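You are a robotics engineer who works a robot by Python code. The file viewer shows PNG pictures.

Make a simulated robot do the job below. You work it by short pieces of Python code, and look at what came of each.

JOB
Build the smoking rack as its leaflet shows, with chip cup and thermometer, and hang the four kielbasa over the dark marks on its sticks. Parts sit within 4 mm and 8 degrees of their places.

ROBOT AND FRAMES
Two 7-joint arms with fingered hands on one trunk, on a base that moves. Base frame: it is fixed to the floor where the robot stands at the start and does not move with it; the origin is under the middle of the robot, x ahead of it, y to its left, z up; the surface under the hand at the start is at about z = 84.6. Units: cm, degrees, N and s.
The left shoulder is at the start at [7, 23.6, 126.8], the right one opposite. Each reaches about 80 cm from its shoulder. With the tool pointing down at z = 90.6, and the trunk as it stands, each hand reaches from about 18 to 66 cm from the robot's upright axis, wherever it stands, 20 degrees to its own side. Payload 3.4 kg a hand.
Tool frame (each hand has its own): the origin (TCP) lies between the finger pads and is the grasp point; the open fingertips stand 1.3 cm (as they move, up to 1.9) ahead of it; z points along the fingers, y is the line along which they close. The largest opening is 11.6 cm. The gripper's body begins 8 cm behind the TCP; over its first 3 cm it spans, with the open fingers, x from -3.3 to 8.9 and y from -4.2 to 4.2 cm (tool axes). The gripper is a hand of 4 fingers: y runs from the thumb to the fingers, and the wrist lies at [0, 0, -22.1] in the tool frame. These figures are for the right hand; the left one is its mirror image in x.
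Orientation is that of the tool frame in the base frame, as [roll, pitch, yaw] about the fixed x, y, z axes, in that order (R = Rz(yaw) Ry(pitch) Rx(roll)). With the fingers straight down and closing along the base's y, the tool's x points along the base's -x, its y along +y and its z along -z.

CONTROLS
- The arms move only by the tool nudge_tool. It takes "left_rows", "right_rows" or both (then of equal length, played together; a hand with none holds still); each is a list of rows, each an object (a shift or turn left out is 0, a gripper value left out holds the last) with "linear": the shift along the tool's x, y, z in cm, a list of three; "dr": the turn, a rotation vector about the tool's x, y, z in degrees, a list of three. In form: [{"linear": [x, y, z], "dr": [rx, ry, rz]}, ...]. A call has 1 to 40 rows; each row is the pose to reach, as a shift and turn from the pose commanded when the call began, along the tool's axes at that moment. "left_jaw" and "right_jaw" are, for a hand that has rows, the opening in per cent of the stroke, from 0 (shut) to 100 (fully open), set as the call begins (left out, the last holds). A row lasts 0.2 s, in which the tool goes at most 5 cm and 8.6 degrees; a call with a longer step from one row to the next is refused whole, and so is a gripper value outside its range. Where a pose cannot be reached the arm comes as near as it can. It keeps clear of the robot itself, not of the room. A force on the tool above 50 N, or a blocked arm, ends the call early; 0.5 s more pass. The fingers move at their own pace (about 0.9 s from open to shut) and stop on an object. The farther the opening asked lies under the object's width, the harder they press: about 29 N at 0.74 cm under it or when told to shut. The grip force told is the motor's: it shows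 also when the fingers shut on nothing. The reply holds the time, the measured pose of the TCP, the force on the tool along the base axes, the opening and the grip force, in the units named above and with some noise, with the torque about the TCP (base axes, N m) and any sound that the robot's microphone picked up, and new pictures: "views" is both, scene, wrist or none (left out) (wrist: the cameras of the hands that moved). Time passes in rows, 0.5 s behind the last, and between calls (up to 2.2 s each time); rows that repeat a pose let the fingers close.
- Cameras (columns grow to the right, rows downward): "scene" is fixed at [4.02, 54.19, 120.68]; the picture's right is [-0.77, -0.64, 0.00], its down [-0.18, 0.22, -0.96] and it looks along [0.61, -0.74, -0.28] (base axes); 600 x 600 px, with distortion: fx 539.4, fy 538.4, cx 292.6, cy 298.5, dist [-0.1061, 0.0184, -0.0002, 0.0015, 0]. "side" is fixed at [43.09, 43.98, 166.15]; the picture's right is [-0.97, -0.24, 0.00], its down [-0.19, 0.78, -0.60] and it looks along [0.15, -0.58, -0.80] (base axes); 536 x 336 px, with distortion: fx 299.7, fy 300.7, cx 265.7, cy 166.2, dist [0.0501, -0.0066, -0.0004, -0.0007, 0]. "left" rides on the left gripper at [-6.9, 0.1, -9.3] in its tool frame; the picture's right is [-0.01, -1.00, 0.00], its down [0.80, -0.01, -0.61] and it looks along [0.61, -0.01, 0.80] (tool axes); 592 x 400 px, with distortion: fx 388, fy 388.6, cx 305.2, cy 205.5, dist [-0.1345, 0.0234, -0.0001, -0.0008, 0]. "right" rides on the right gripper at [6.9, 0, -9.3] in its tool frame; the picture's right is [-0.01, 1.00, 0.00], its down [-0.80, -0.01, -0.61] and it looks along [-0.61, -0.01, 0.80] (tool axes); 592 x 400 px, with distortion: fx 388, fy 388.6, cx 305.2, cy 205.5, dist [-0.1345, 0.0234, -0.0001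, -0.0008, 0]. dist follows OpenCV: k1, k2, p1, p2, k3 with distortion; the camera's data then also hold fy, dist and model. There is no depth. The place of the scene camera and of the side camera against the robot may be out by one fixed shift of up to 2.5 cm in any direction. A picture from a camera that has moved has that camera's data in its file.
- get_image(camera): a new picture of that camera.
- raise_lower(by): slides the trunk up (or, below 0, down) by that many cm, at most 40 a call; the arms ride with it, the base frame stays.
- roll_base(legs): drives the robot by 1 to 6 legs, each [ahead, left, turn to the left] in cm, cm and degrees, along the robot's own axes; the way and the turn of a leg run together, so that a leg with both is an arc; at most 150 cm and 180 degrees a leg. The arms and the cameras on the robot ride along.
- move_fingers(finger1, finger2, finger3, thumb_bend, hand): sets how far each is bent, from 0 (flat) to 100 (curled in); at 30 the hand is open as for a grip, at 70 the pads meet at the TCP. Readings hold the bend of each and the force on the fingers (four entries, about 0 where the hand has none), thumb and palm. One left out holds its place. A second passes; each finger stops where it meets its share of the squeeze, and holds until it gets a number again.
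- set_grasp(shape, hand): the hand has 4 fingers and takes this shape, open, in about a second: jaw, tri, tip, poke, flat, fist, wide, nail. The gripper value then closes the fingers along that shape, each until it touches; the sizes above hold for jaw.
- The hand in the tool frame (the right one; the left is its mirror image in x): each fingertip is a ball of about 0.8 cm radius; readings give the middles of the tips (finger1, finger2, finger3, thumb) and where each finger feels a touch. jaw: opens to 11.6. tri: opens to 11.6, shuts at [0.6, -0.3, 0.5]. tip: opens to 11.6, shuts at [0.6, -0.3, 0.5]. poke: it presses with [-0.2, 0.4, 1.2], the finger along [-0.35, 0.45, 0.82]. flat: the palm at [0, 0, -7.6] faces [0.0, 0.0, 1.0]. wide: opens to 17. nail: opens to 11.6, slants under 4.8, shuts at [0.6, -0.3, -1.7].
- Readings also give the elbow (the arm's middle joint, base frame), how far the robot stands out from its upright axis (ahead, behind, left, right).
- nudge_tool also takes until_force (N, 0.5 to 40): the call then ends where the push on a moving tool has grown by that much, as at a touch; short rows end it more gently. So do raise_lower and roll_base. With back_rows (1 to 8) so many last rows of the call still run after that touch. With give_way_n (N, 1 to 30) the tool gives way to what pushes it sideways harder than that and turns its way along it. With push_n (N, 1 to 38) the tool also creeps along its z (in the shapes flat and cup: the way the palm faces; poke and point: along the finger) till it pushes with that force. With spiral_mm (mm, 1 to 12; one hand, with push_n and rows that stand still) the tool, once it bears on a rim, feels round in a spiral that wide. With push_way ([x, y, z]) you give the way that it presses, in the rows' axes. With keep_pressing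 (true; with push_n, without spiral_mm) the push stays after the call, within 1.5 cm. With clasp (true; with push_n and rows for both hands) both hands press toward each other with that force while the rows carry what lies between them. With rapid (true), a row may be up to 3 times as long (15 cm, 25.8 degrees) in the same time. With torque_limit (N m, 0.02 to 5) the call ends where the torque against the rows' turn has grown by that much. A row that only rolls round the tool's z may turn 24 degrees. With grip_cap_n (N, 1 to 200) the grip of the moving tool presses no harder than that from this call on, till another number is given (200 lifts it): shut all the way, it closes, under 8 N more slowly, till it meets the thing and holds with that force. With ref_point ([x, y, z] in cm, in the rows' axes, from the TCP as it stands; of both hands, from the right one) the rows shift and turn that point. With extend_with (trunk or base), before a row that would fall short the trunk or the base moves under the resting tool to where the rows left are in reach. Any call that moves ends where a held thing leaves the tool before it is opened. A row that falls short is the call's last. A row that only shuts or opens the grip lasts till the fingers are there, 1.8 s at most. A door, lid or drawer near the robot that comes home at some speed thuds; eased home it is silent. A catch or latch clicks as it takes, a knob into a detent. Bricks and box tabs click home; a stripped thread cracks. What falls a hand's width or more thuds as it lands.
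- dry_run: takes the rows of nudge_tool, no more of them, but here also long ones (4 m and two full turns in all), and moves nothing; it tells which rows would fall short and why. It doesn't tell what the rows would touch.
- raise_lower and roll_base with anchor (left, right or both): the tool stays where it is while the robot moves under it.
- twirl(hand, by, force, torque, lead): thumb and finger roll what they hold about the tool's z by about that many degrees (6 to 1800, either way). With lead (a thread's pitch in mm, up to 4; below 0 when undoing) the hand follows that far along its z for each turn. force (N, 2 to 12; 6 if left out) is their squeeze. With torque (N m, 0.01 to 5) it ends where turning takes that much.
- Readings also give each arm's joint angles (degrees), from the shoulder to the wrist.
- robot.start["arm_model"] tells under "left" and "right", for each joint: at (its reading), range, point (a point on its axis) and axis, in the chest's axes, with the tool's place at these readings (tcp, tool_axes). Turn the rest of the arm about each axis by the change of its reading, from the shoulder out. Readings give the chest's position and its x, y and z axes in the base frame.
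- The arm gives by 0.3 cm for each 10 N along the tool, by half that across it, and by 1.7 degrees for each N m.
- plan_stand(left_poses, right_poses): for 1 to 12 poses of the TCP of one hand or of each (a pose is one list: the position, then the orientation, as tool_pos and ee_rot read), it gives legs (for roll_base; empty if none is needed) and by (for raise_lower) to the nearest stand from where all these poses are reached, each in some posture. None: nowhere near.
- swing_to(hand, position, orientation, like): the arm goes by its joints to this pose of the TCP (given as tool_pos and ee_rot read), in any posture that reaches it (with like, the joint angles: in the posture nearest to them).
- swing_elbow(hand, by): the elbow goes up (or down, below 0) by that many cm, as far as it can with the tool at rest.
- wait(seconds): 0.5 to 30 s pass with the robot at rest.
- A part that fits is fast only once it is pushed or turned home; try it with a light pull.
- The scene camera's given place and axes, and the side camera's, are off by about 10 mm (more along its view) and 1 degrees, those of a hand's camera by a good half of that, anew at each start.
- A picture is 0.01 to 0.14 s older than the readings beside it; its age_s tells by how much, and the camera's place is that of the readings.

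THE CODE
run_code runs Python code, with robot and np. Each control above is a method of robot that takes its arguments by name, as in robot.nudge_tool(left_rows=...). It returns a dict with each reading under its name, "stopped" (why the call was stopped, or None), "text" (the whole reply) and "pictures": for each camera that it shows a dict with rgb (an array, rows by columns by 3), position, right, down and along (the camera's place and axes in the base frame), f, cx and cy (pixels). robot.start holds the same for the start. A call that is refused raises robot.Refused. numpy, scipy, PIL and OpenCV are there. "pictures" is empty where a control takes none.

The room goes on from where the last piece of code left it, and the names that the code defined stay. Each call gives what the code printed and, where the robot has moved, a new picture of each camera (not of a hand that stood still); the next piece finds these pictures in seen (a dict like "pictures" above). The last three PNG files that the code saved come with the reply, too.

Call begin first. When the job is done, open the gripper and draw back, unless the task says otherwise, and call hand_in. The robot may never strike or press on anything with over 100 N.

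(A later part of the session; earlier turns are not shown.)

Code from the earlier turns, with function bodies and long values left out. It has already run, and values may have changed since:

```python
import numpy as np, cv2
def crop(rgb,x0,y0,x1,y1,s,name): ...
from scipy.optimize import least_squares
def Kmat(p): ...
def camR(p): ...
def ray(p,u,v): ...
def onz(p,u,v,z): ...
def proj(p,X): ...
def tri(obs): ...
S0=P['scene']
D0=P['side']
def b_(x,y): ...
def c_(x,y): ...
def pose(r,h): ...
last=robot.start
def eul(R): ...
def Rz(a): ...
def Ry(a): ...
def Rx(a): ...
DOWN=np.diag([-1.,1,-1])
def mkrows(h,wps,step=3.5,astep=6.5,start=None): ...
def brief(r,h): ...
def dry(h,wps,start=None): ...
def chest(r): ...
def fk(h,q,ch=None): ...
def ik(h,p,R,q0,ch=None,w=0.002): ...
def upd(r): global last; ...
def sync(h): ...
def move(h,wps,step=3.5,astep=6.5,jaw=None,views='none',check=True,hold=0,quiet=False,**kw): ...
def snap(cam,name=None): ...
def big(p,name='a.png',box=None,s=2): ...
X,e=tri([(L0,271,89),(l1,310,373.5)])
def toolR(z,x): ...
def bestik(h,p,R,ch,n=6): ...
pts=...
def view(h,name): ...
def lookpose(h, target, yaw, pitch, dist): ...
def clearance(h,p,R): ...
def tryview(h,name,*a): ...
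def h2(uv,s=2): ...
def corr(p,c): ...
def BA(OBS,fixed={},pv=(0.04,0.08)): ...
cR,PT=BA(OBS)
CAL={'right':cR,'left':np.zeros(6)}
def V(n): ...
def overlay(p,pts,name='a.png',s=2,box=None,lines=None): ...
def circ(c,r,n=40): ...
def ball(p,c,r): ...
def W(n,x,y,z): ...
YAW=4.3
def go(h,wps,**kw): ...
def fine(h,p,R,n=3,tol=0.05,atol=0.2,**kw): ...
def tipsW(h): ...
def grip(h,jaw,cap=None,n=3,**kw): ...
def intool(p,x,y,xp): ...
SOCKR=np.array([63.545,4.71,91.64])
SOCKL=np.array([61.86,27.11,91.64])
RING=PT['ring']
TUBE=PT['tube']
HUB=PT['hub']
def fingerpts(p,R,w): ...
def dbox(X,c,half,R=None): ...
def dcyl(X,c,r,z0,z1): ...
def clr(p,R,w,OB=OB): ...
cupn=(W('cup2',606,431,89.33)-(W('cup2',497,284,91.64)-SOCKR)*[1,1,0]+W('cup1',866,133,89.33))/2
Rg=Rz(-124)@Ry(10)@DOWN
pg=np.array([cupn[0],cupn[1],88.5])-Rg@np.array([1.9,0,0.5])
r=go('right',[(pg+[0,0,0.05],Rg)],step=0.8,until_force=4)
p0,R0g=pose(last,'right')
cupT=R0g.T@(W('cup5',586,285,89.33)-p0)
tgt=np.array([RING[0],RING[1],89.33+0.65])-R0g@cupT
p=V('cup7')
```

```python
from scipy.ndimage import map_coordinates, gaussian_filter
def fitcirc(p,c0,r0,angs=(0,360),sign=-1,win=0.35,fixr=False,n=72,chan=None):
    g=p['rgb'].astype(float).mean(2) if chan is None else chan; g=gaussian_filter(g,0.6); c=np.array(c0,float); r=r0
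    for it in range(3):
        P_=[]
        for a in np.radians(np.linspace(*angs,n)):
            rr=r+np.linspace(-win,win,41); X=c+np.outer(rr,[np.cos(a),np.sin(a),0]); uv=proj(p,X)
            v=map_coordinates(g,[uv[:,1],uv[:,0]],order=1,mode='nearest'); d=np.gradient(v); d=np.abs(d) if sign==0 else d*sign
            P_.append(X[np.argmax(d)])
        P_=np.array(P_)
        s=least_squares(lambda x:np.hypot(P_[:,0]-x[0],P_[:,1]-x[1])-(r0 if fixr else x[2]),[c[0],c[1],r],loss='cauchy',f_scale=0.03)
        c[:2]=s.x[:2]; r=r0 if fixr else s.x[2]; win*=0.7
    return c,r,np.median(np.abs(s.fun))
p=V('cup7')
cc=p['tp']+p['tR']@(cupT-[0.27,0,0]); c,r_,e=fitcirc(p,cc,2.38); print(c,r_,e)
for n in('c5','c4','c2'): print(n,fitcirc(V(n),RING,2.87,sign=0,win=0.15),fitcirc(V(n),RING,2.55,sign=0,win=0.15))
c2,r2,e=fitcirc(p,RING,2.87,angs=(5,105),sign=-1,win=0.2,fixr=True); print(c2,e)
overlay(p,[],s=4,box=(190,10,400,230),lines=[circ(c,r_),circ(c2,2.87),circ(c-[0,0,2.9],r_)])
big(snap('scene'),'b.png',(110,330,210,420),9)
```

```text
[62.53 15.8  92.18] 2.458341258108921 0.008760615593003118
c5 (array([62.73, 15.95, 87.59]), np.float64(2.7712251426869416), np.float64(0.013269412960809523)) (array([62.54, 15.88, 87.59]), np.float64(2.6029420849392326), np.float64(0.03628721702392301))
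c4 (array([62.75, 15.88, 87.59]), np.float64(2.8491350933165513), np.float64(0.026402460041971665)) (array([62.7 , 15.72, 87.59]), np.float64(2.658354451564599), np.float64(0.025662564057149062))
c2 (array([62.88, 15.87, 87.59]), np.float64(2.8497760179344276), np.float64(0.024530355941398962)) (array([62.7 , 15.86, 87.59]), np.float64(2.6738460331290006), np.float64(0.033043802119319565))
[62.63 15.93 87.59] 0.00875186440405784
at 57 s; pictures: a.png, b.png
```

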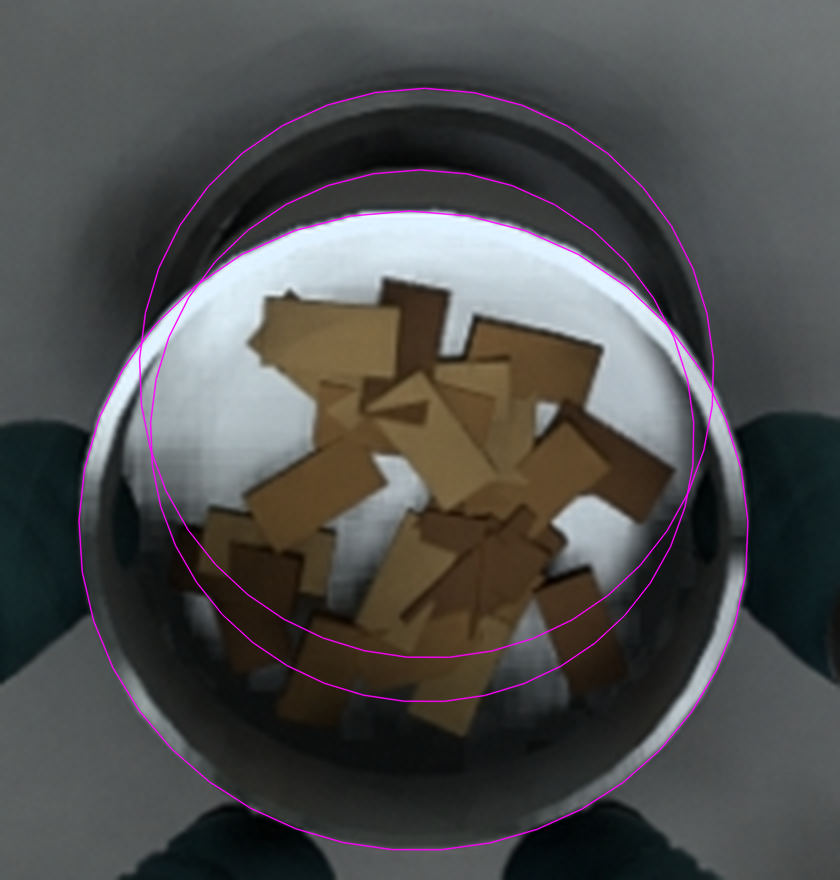

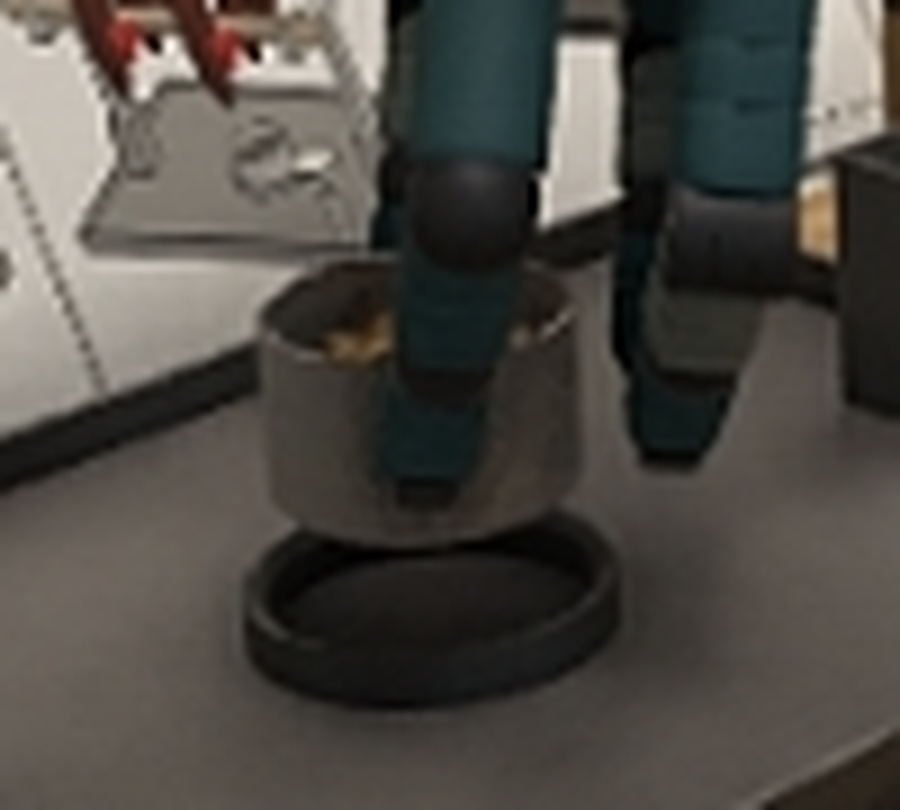

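```python
p0,R0_=pose(last,'right'); t=p0+[0.10,0.12,0]
r=go('right',[(t-[0,0,1.0],R0_)],step=0.5,until_force=3)
view('right','cup8');p=V('cup8')
c,r_,e=fitcirc(p,p['tp']+p['tR']@(cupT-[0.27,0,0]),2.42); c2,r2,e=fitcirc(p,RING,2.87,angs=(15,95),sign=-1,win=0.2,fixr=True); print(c,c2)
p0,_=pose(last,'right')
r=go('right',[(np.r_[p0[:2]+(c2-c)[:2]*0.7,88.9],R0_)],step=0.25,until_force=3)
big(snap('scene'),'b.png',(110,330,210,420),9)
```

```text
right pos [61.42, 14.45, 90.71] rot [-180.0, -10.6, 55.9] F [0.4, -0.1, -0.3] M [0.0, 0.0, 0.02] w 3.78 g 7.9 | q [54.5, 15.6, -68.0, 73.0, 53.2, -78.8, 96.8] elb [43.05, -14.87, 114.54] | stop: None
   err [-0.05 -0.04  0.06] [0. 0. 0.]
[62.65 15.99 91.24] [62.58 15.92 87.59]
right pos [61.59, 14.29, 89.26] rot [-180.0, -10.6, 55.9] F [0.5, -0.2, -0.6] M [0.0, -0.05, -0.01] w 3.78 g 7.7 | q [54.2, 15.5, -69.6, 71.6, 53.3, -76.5, 96.7] elb [43.17, -14.77, 114.27] | stop: stopped in row 8 (right hand): the force on the tool changed by as much as was asked; the commanded pose now lies on the row's line, as far along as the tool got
   err [ 0.22 -0.11  0.36] [0. 0. 0.]
at 61 s; pictures: scene, right, side, b.png
```

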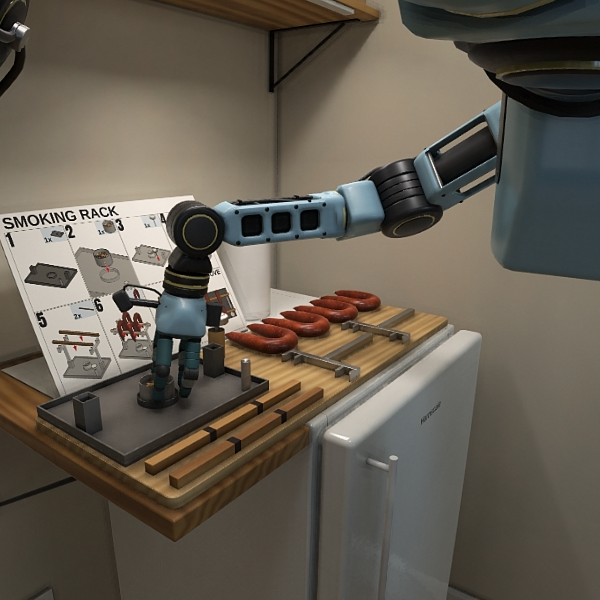

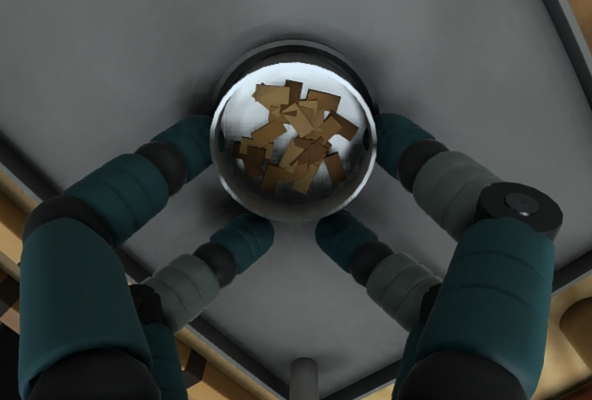

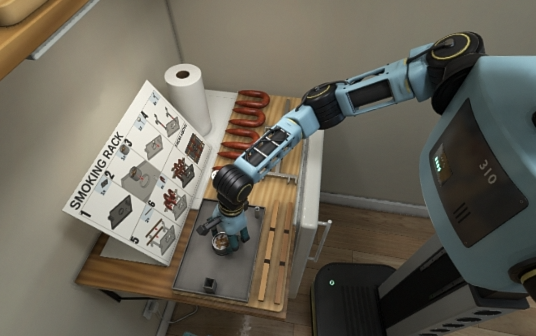

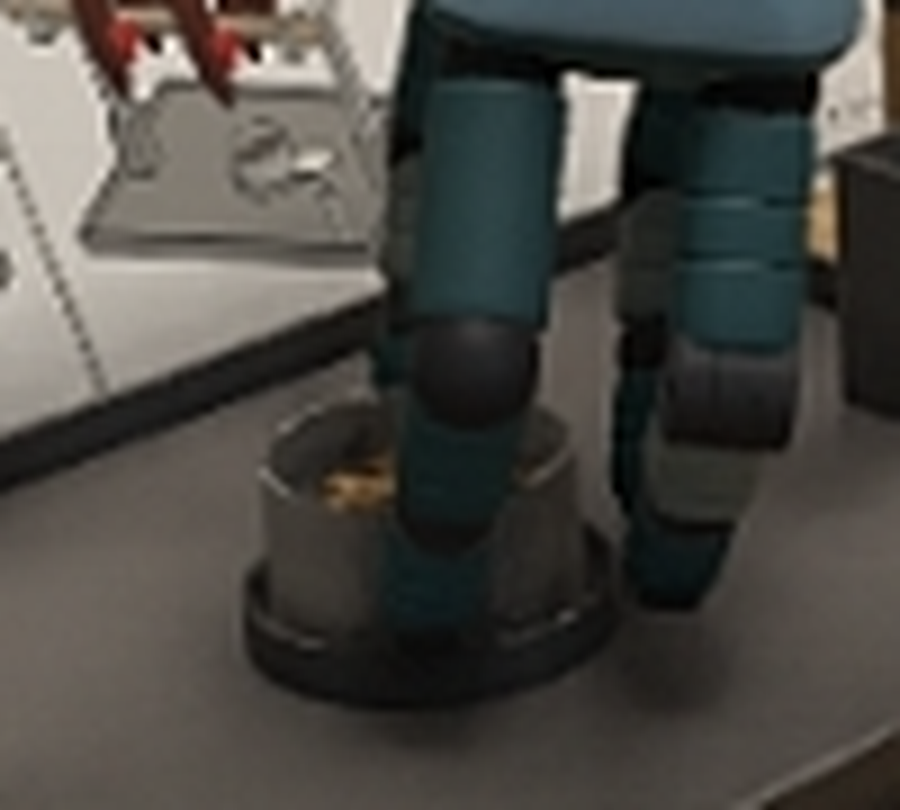

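```python
grip('right',55,n=3)
p0,R0_=pose(last,'right')
go('right',(p0+[0,0,10],R0_),step=2.5)
view('right','cup9'); p=V('cup9'); c,r_,e=fitcirc(p,[RING[0],RING[1],89.85],2.42); print('cup',c,r_)
overlay(p,[],'b.png',lines=[circ(c,r_)])
Rt=Rz(YAW-90)@DOWN
go('right',[([66,8,101],Rt),([HUB[0],HUB[1],99],Rt)],jaw=45)
view('right','th1'); p=V('th1'); overlay(p,[HUB],lines=[circ(HUB-[0,0,0.1],1.96),circ(HUB-[0,0,1.3],1.96)])
big(snap('scene'),'c.png',(180,280,280,400),8)
```

```text
right pos [61.51, 14.31, 89.32] rot [-180.0, -10.6, 55.9] F [0.0, -0.6, -1.0] M [0.0, 0.01, 0.01] w 6.24 g 0.0 | q [54.1, 15.7, -69.6, 71.6, 53.4, -76.4, 96.6] elb [43.03, -14.95, 114.38] | stop: None
   fingers [0.1, 0.0, 0.0, 0.0, 0.1, 0.0] tips [[1.9, 4.02, 0.61], [-1.8, 3.86, 0.44], [-1.92, -4.01, 0.45], [1.86, -3.97, 0.36]]
right pos [61.66, 14.26, 99.33] rot [-180.0, -10.7, 55.9] F [-0.7, -0.8, -0.4] M [0.02, 0.02, 0.01] w 6.24 g 0.0 | q [60.6, 17.9, -63.9, 81.4, 57.6, -89.4, 99.9] elb [44.73, -15.77, 117.13] | stop: None
   err [ 0.15 -0.05  0.01] [ 0.08 -0.06 -0.  ]
cup [62.61 15.81 89.85] 2.4213964957685
right pos [69.36, -1.22, 99.06] rot [179.9, 0.0, 94.4] F [-0.6, -0.6, 0.8] M [0.02, -0.01, 0.02] w 5.18 g 0.2 | q [67.5, 28.8, -65.8, 66.0, 66.8, -93.0, 39.7] elb [45.35, -20.82, 120.81] | stop: None
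   err [-0.07  0.13  0.06] [ 0.01 -0.1   0.1 ]
at 66 s; pictures: scene, right, side, b.png, a.png, c.png
```

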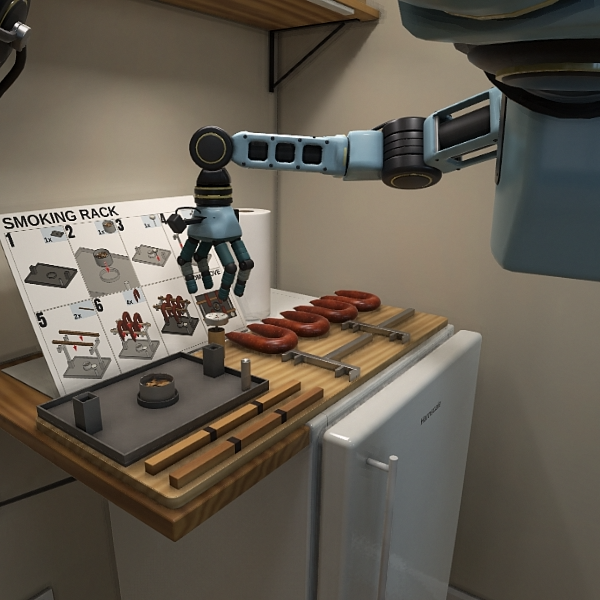

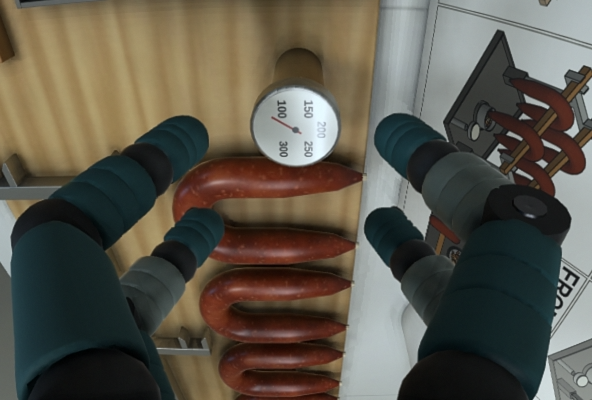

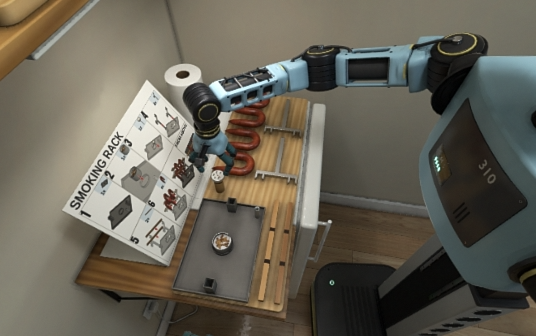

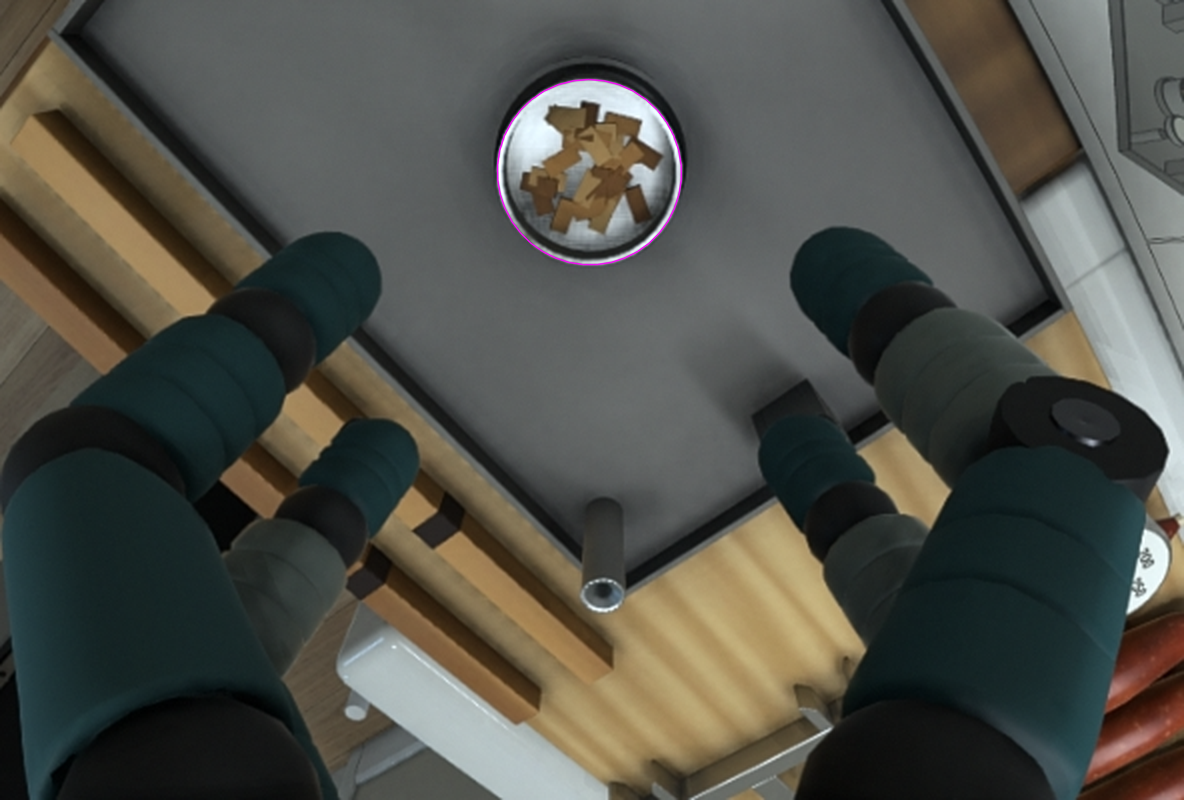

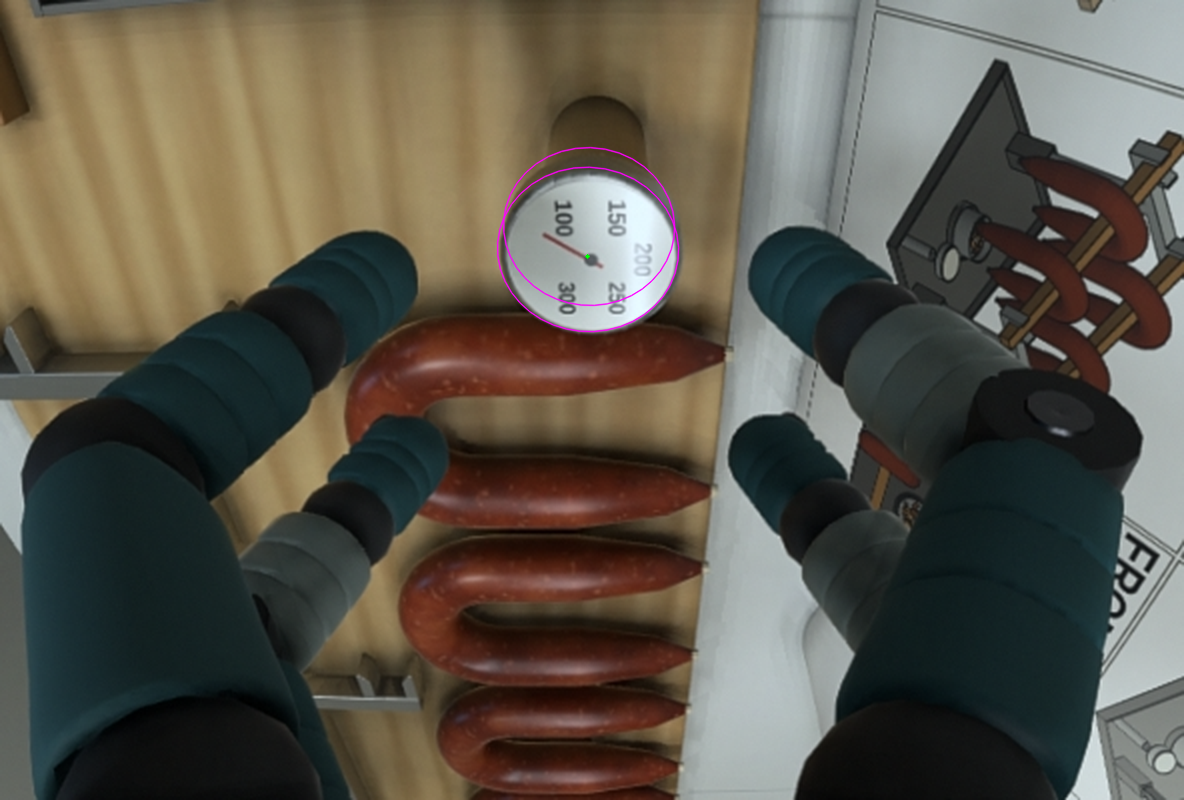

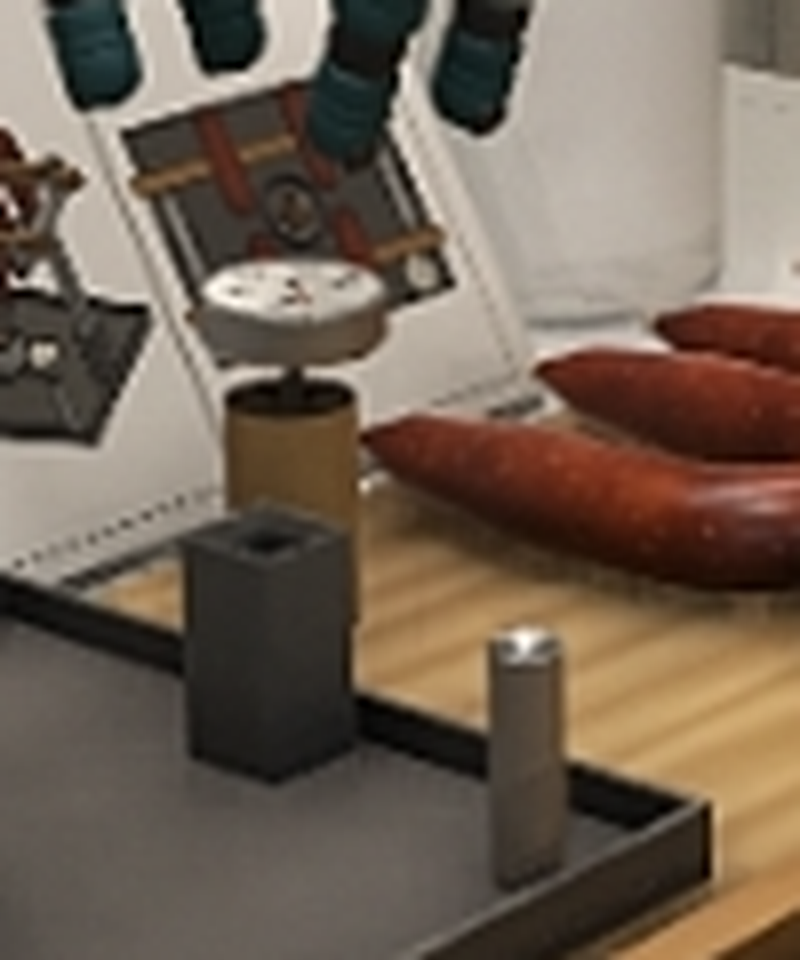

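```python
hb=W('th1',591,260,93.89); print(hb)
tg=np.array([hb[0],hb[1],93.75])
go('right',(tg+[0,0,1.5],Rt),step=1.5,jaw=38)
go('right',(tg,Rt),step=0.5,until_force=3); fine('right',tg,Rt,n=1)
view('right','th2'); p=V('th2'); overlay(p,[hb],'b.png',lines=[circ(hb-[0,0,0.1],1.96),circ(hb-[0,0,1.2],1.96)])
big(snap('scene'),'c.png',(180,280,280,400),8)
```

```text
[69.51 -1.44 93.89]
right pos [69.48, -1.42, 95.22] rot [-179.9, 0.2, 94.4] F [-0.7, 0.3, 0.5] M [-0.01, 0.0, 0.0] w 4.49 g 0.0 | q [65.4, 27.5, -68.6, 61.9, 66.4, -87.8, 38.2] elb [45.06, -20.07, 119.84] | stop: None
   err [-0.03  0.02 -0.03] [-0.21  0.08  0.1 ]
right pos [69.4, -1.48, 93.52] rot [-179.9, 0.2, 94.4] F [0.4, -0.8, -0.6] M [0.04, -0.03, -0.02] w 4.49 g 0.0 | q [64.2, 26.7, -68.8, 60.1, 65.7, -86.0, 37.4] elb [45.01, -19.87, 119.11] | stop: None
   err [-0.11 -0.04 -0.23] [-0.21  0.08  0.1 ]
fine [69.56 -1.43 93.87] err [0.05 0.01 0.12] [ 0.5   0.04 -0.4 ] F [0.2, 0.8, -0.6]
at 69 s; pictures: scene, right, side, b.png, c.png
```

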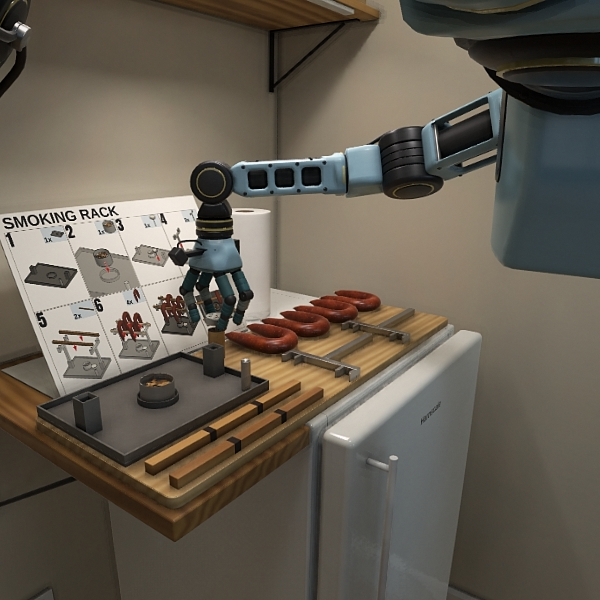

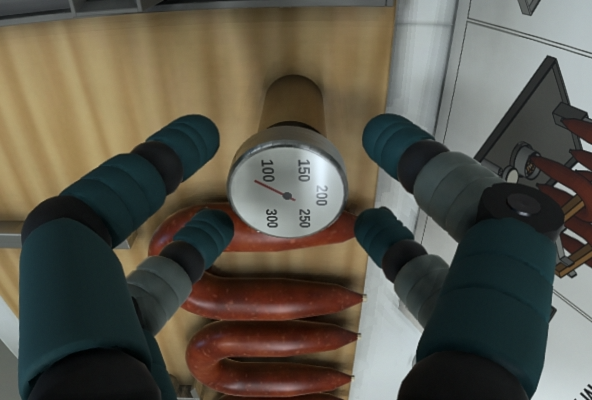

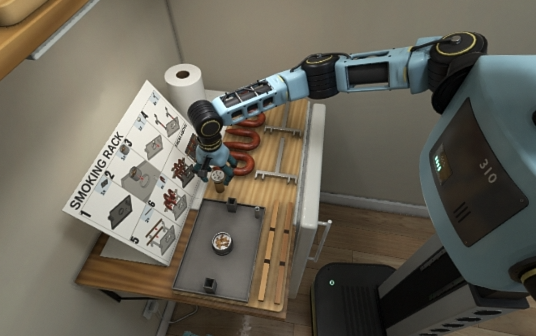

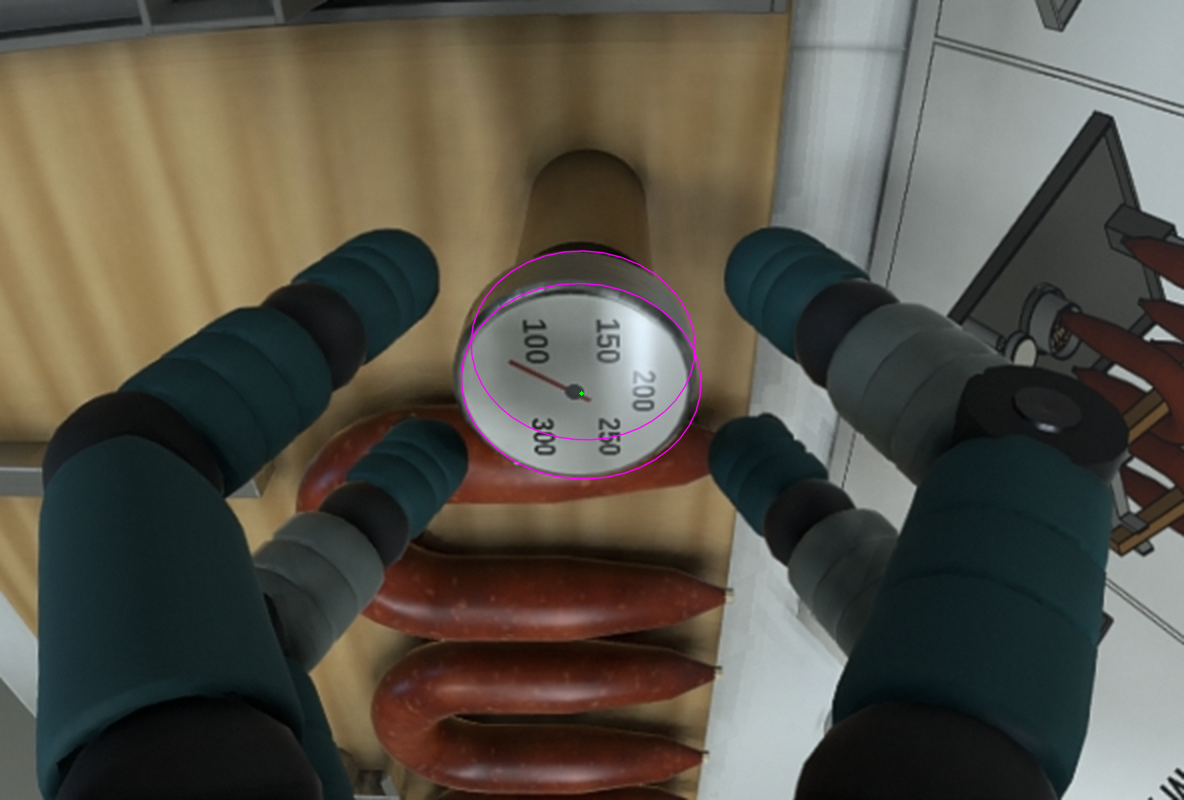

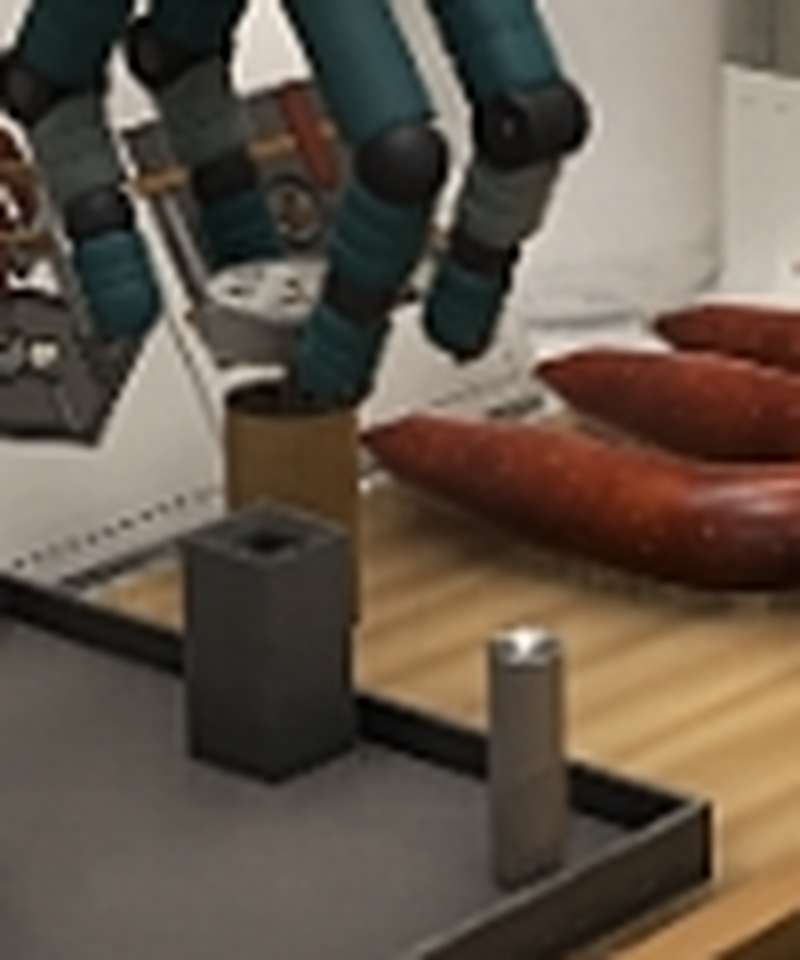

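```python
p0,R0_=pose(last,'right')
go('right',(p0+[-0.14,0.02,-0.2],R0_),hold=1,check=False)
grip('right',12,cap=10,n=5)
view('right','th3'); p=V('th3'); print('hub in tool',p['tR'].T@(hb-p['tp']))
p0,R0_=pose(last,'right')
r=go('right',(p0+[0,0,7.5],R0_),step=0.6,until_force=6)
view('right','th4'); big(V('th4'),'b.png')
big(snap('scene'),'c.png',(180,250,280,400),7)
```

```text
right pos [69.4, -1.42, 93.65] rot [-180.0, -0.3, 94.0] F [0.1, 0.0, 0.0] M [-0.01, 0.0, -0.02] w 4.49 g 0.0 | q [64.1, 26.8, -68.5, 60.4, 65.9, -85.9, 37.7] elb [45.12, -19.69, 119.31] | stop: None
   err [-0.02 -0.01 -0.02] [-0.2  -0.01  0.1 ]
right pos [69.4, -1.42, 93.63] rot [-180.0, -0.3, 94.0] F [-0.4, 0.2, 0.2] M [-0.03, 0.0, -0.02] w 2.15 g 7.0 | q [64.1, 26.8, -68.5, 60.3, 65.9, -85.9, 37.7] elb [44.73, -19.84, 119.07] | stop: None
   fingers [4.5, 4.8, 3.9, 0.0, 5.0, 0.0] tips [[1.82, 1.67, 0.37], [-2.0, 1.68, 0.46], [-1.86, -1.6, 0.34], [1.94, -1.74, 0.35]]
hub in tool [-0.02  0.11 -0.26]
right pos [69.22, -1.35, 101.19] rot [-180.0, -0.3, 94.0] F [0.0, 0.3, -0.8] M [0.03, -0.01, 0.01] w 2.1 g 7.1 | q [69.1, 29.6, -65.1, 67.2, 67.9, -95.1, 40.3] elb [45.43, -20.93, 121.77] | stop: None
   err [-0.18  0.07  0.06] [0. 0. 0.]
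at 75 s; pictures: scene, right, side, b.png, c.png
```

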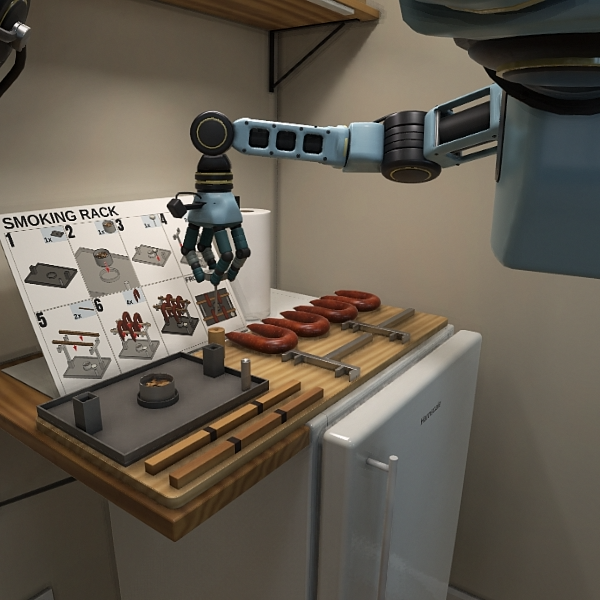

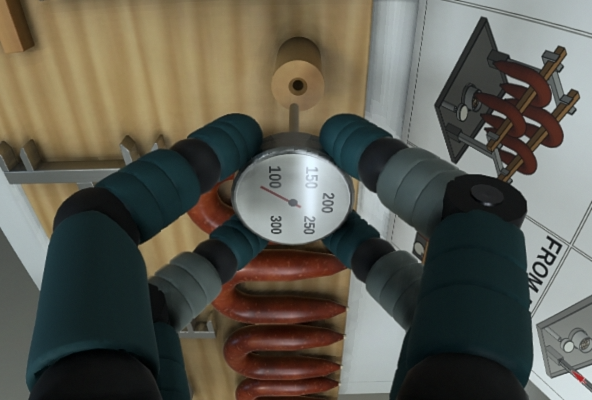

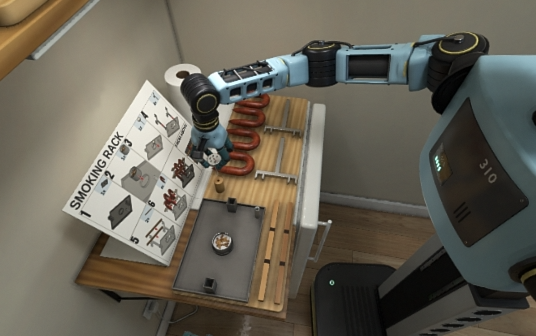

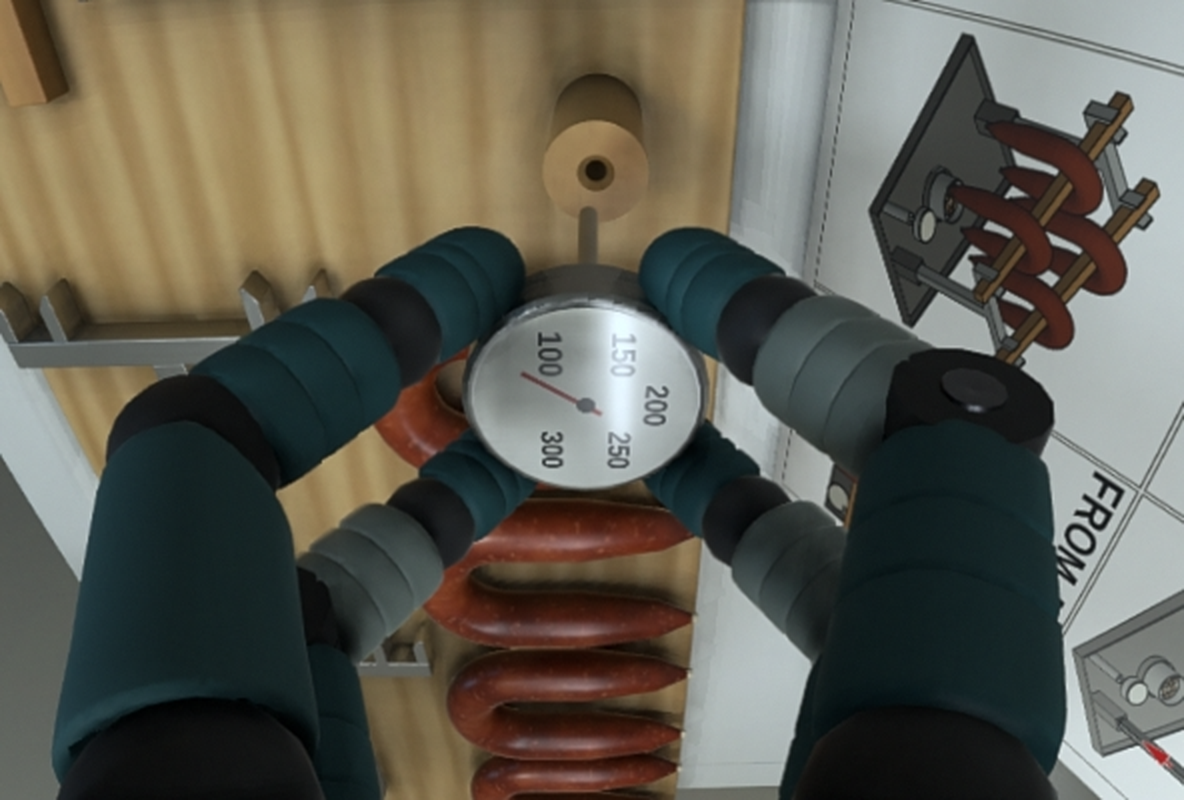

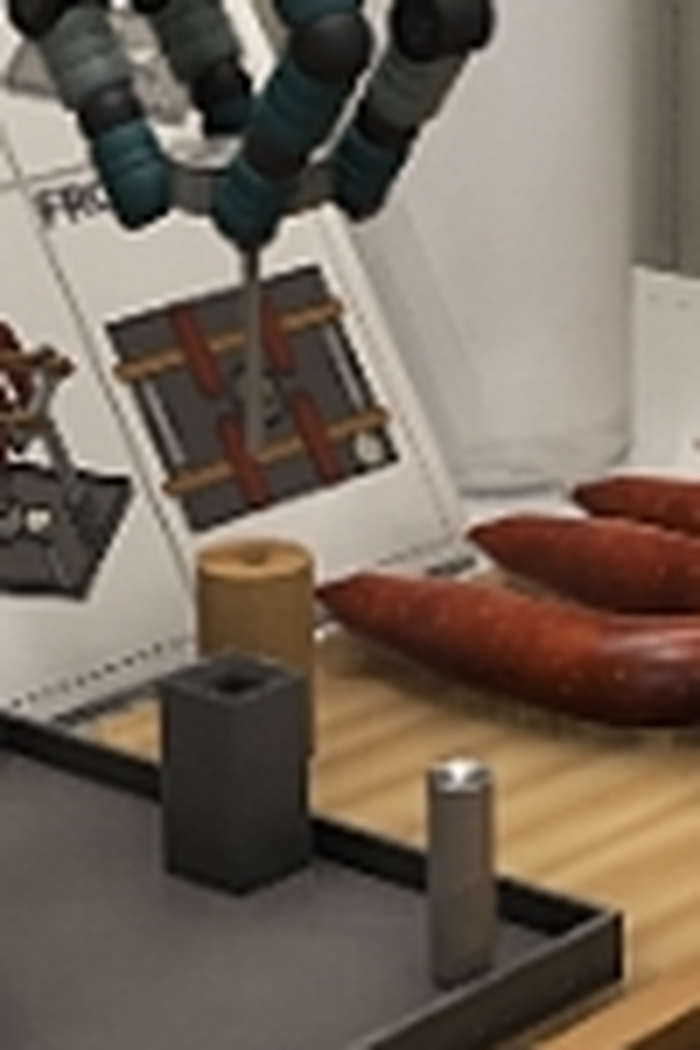

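```python
known={'sockL top':SOCKL,'sockR top':SOCKR,'ring':RING,'thermo top':HUB,'tube top':TUBE,'tray FL':np.array([52.43,27.75,87.96]),'tray BL':np.array([71.1,29.56,87.96]),'tray BR':PT['BR'],'tray FR':PT['FR']}
def fitcam(p,uv,X):
    f=lambda c:np.r_[((proj(corr(p,c),X)-uv)/0.5).ravel(),c[:3]/2.5,c[3:]/1.0]
    s=least_squares(f,np.zeros(6)); print(s.x,np.abs(s.fun[:-6]).max()*0.5); return s.x
Xk=np.array(list(known.values()))
CAL['scene']=fitcam(S0,np.array([pts[k][0] for k in known])-0.3,Xk)
CAL['side']=fitcam(D0,np.array([pts[k][1] for k in known])-0.38,Xk)
def SC(): return corr(snap('scene'),CAL['scene'])
def SD(): return corr(snap('side'),CAL['side'])
p=V('th4'); sc=SC()
X,e=tri([(p,*h2((588,209))),(sc,180+256/7-0.43,250+452/7-0.43)]); tipT=p['tR'].T@(X-p['tp']); print(X,e,tipT)
print('hub',intool(p,586,405,-0.1),'tip on axis',intool(p,588,209,-0.1))
tg=TUBE+[0,0,1.2]-Rt@tipT
go('right',[(tg+[0,0,2.5],Rt)],step=2); go('right',(tg,Rt),step=0.8); 
view('right','th5'); p=V('th5'); overlay(p,[TUBE,p['tp']+p['tR']@tipT],'b.png',s=6,box=(220,50,380,180),lines=[circ(TUBE,0.71)])
overlay(SC(),[TUBE,p['tp']+p['tR']@tipT],'c.png',s=9,box=(205,300,290,400))
```

```text
Traceback (most recent call last):
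  File "code27", line 7, in <module>
    CAL['scene']=fitcam(S0,np.array([pts[k][0] for k in known])-0.3,Xk)
                                     ~~~^^^
IndexError: only integers, slices (`:`), ellipsis (`...`), numpy.newaxis (`None`) and integer or boolean arrays are valid indices
at 75 s; pictures: none, as the robot has not moved
```

```python
fp={'sockL top':(b_(164,316),c_(637,887)),'sockR top':(b_(483,192),c_(727,563)),'ring':(b_(345,311),c_(692,738)),'thermo top':(b_(491,116),c_(671,462)),'tube top':(b_(565,226),c_(830,594)),
'tray FL':(b_(263,465),c_(792,963)),'tray BL':(b_(43,341),c_(492,915)),'tray BR':(b_(404,207),c_(612,556)),'tray FR':(b_(621,277),c_(860,592))}
CAL['scene']=fitcam(S0,np.array([fp[k][0] for k in known])-0.3,Xk)
CAL['side']=fitcam(D0,np.array([fp[k][1] for k in known])-0.38,Xk)
def SC(): return corr(snap('scene'),CAL['scene'])
def SD(): return corr(snap('side'),CAL['side'])
p=V('th4'); sc=SC()
X,e=tri([(p,*h2((588,209))),(sc,180+256/7-0.43,250+452/7-0.43)]); tipT=p['tR'].T@(X-p['tp']); print(X,e,tipT)
print('hub',intool(p,586,405,-0.1),'tip on axis',intool(p,588,209,-0.1))
assert abs(tipT[2]-6.5)<1 and np.hypot(*tipT[:2])<0.6
tg=TUBE+[0,0,1.2]-Rt@tipT
go('right',[(tg+[0,0,2.5],Rt)],step=2); go('right',(tg,Rt),step=0.8); 
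view('right','th5'); p=V('th5'); overlay(p,[TUBE,p['tp']+p['tR']@tipT],'b.png',s=6,box=(220,50,380,180),lines=[circ(TUBE,0.71)])
overlay(SC(),[TUBE,p['tp']+p['tR']@tipT],'c.png',s=9,box=(205,300,290,400))
```

```text
[-1.05 -0.22 -0.87  0.68 -0.99 -1.  ] 1.635676741224927
[-1.03  1.74  0.27  0.79  0.39  0.4 ] 1.07887148467222
[69.33 -1.14 94.24] [0.02, 0.02] [0.16 0.12 6.95]
hub [-0.1   0.22 -0.26] tip on axis [-0.1   0.09  7.52]
right pos [56.0, 5.05, 102.14] rot [179.6, -0.1, 94.5] F [-0.2, 0.7, -0.8] M [-0.02, 0.0, -0.04] w 2.14 g 7.4 | q [63.0, 33.5, -66.5, 101.0, 68.9, -101.0, 68.1] elb [43.94, -22.95, 119.39] | stop: None
   err [ 0.22 -0.13 -0.14] [ 0.13 -0.39  0.2 ]
right pos [55.79, 5.3, 99.84] rot [-179.7, 0.4, 94.5] F [1.5, 0.3, -0.8] M [-0.02, 0.0, 0.0] w 2.11 g 7.6 | q [61.1, 33.0, -67.9, 100.0, 67.1, -99.1, 67.8] elb [44.03, -22.75, 118.37] | stop: None
   err [0.01 0.12 0.06] [-0.42  0.27  0.2 ]
at 78 s; pictures: scene, right, side, b.png, c.png
```

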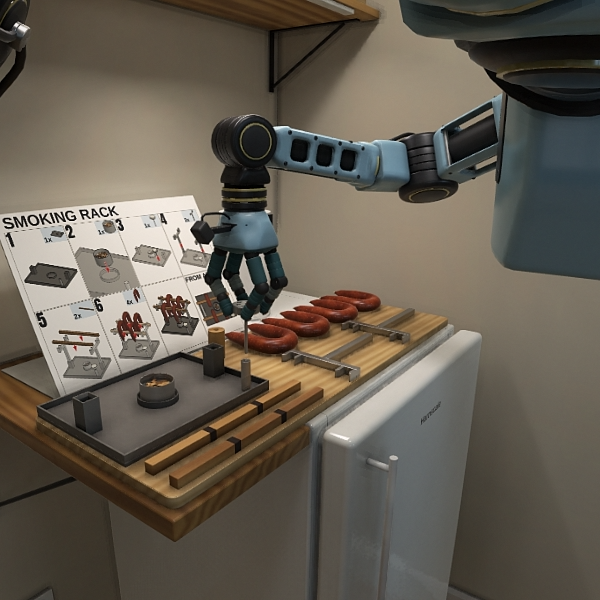

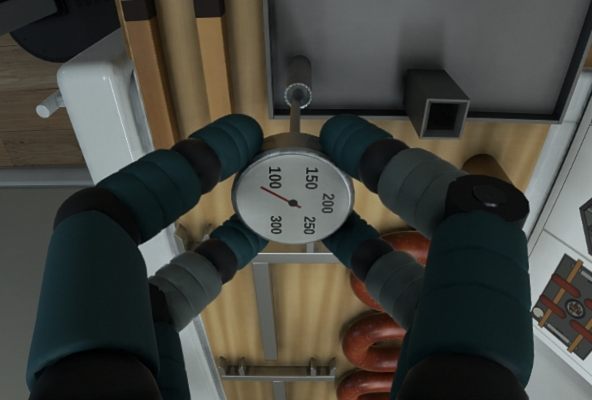

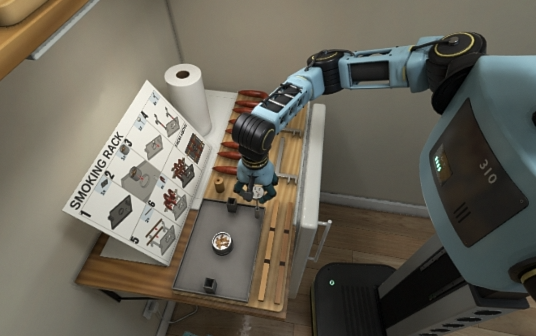

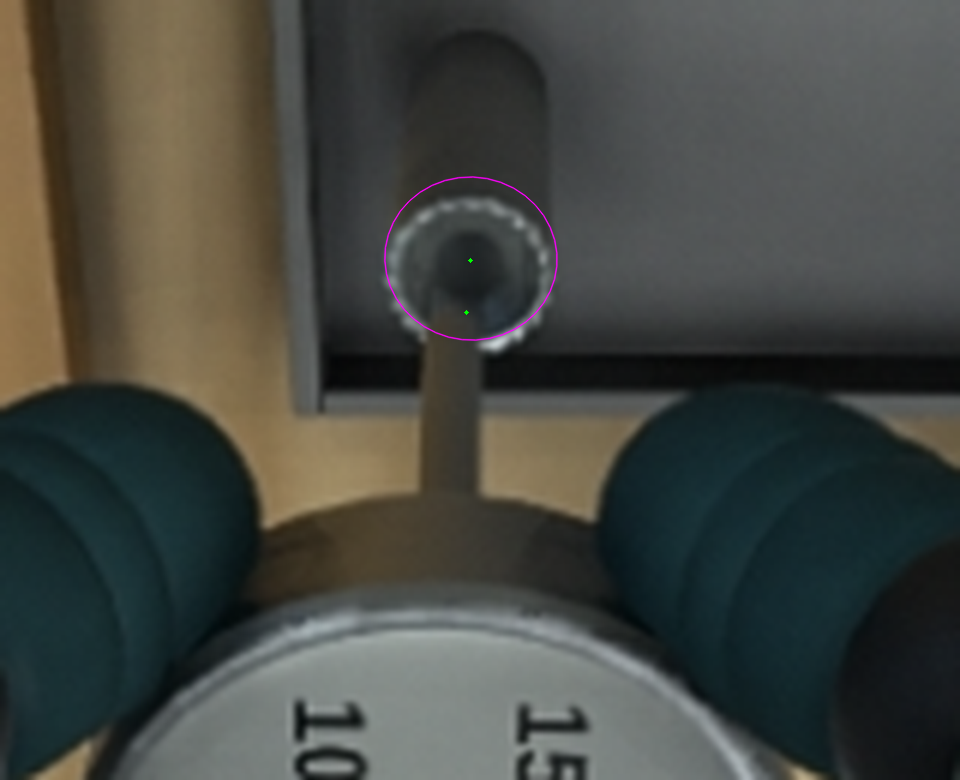

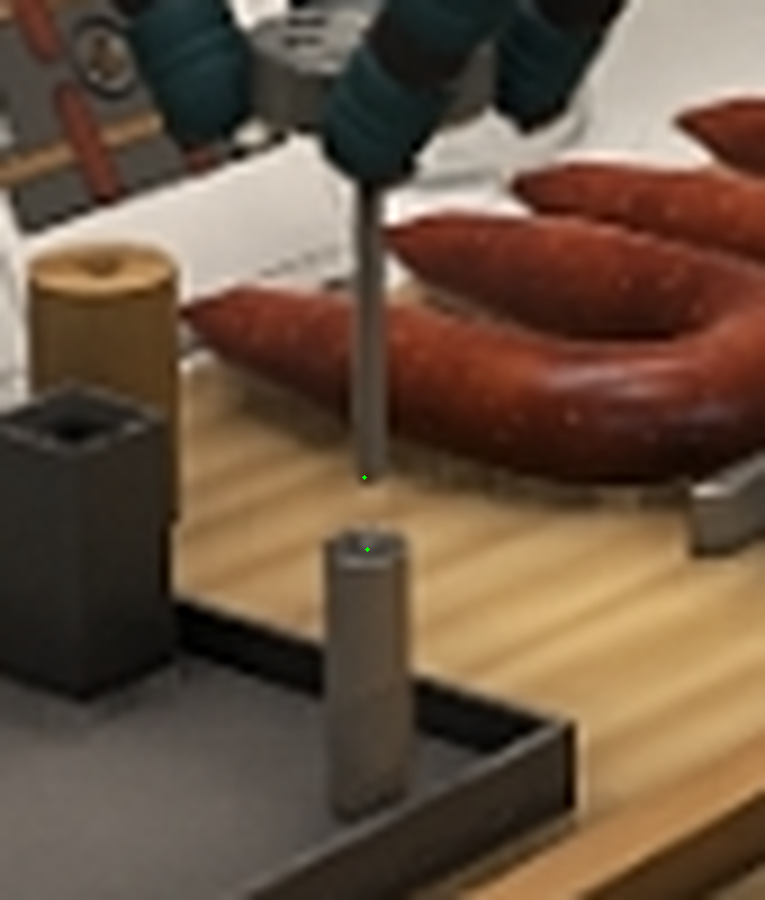

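```python
p0,R0_=pose(last,'right')
t=p0+[0.12,-0.03,0]
r=go('right',[(t-[0,0,0.6],R0_),(t-[0,0,2.5],R0_)],step=0.3,until_force=3)
if not r['stopped']:
    r=go('right',[(np.r_[t[:2],93.2],R0_)],step=0.3,until_force=3)
r=upd(robot.wait(seconds=0.5)); brief(r,'right')
big(SC(),'c.png',s=9,box=(205,300,290,400))
```

```text
right pos [55.81, 5.27, 97.45] rot [-179.8, 0.3, 94.5] F [-0.2, 0.5, -0.1] M [-0.02, 0.0, -0.04] w 2.09 g 6.9 | q [59.1, 32.6, -69.2, 98.4, 64.9, -96.4, 66.9] elb [42.97, -22.73, 117.97] | stop: None
   err [-0.1   0.    0.11] [ 0.11 -0.09  0.  ]
right pos [55.75, 5.18, 94.16] rot [-179.7, 0.4, 94.5] F [-1.8, 0.3, 0.1] M [0.02, 0.02, 0.01] w 2.07 g 8.3 | q [57.4, 32.1, -72.2, 95.5, 62.9, -92.0, 65.9] elb [43.25, -22.58, 116.94] | stop: stopped in row 14 (right hand): the force on the tool changed by as much as was asked; the commanded pose now lies on the row's line, as far along as the tool got
   err [-0.16 -0.09  0.96] [0. 0. 0.]
right pos [55.83, 5.31, 94.14] rot [-179.8, 0.3, 94.5] F [-0.4, 1.0, 0.3] M [0.0, 0.02, -0.03] w 2.2 g 7.1 | q [57.3, 32.3, -72.1, 95.6, 62.9, -91.9, 65.8] elb [43.13, -22.67, 116.91] | stop: None
at 84 s; pictures: scene, right, side, c.png
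```

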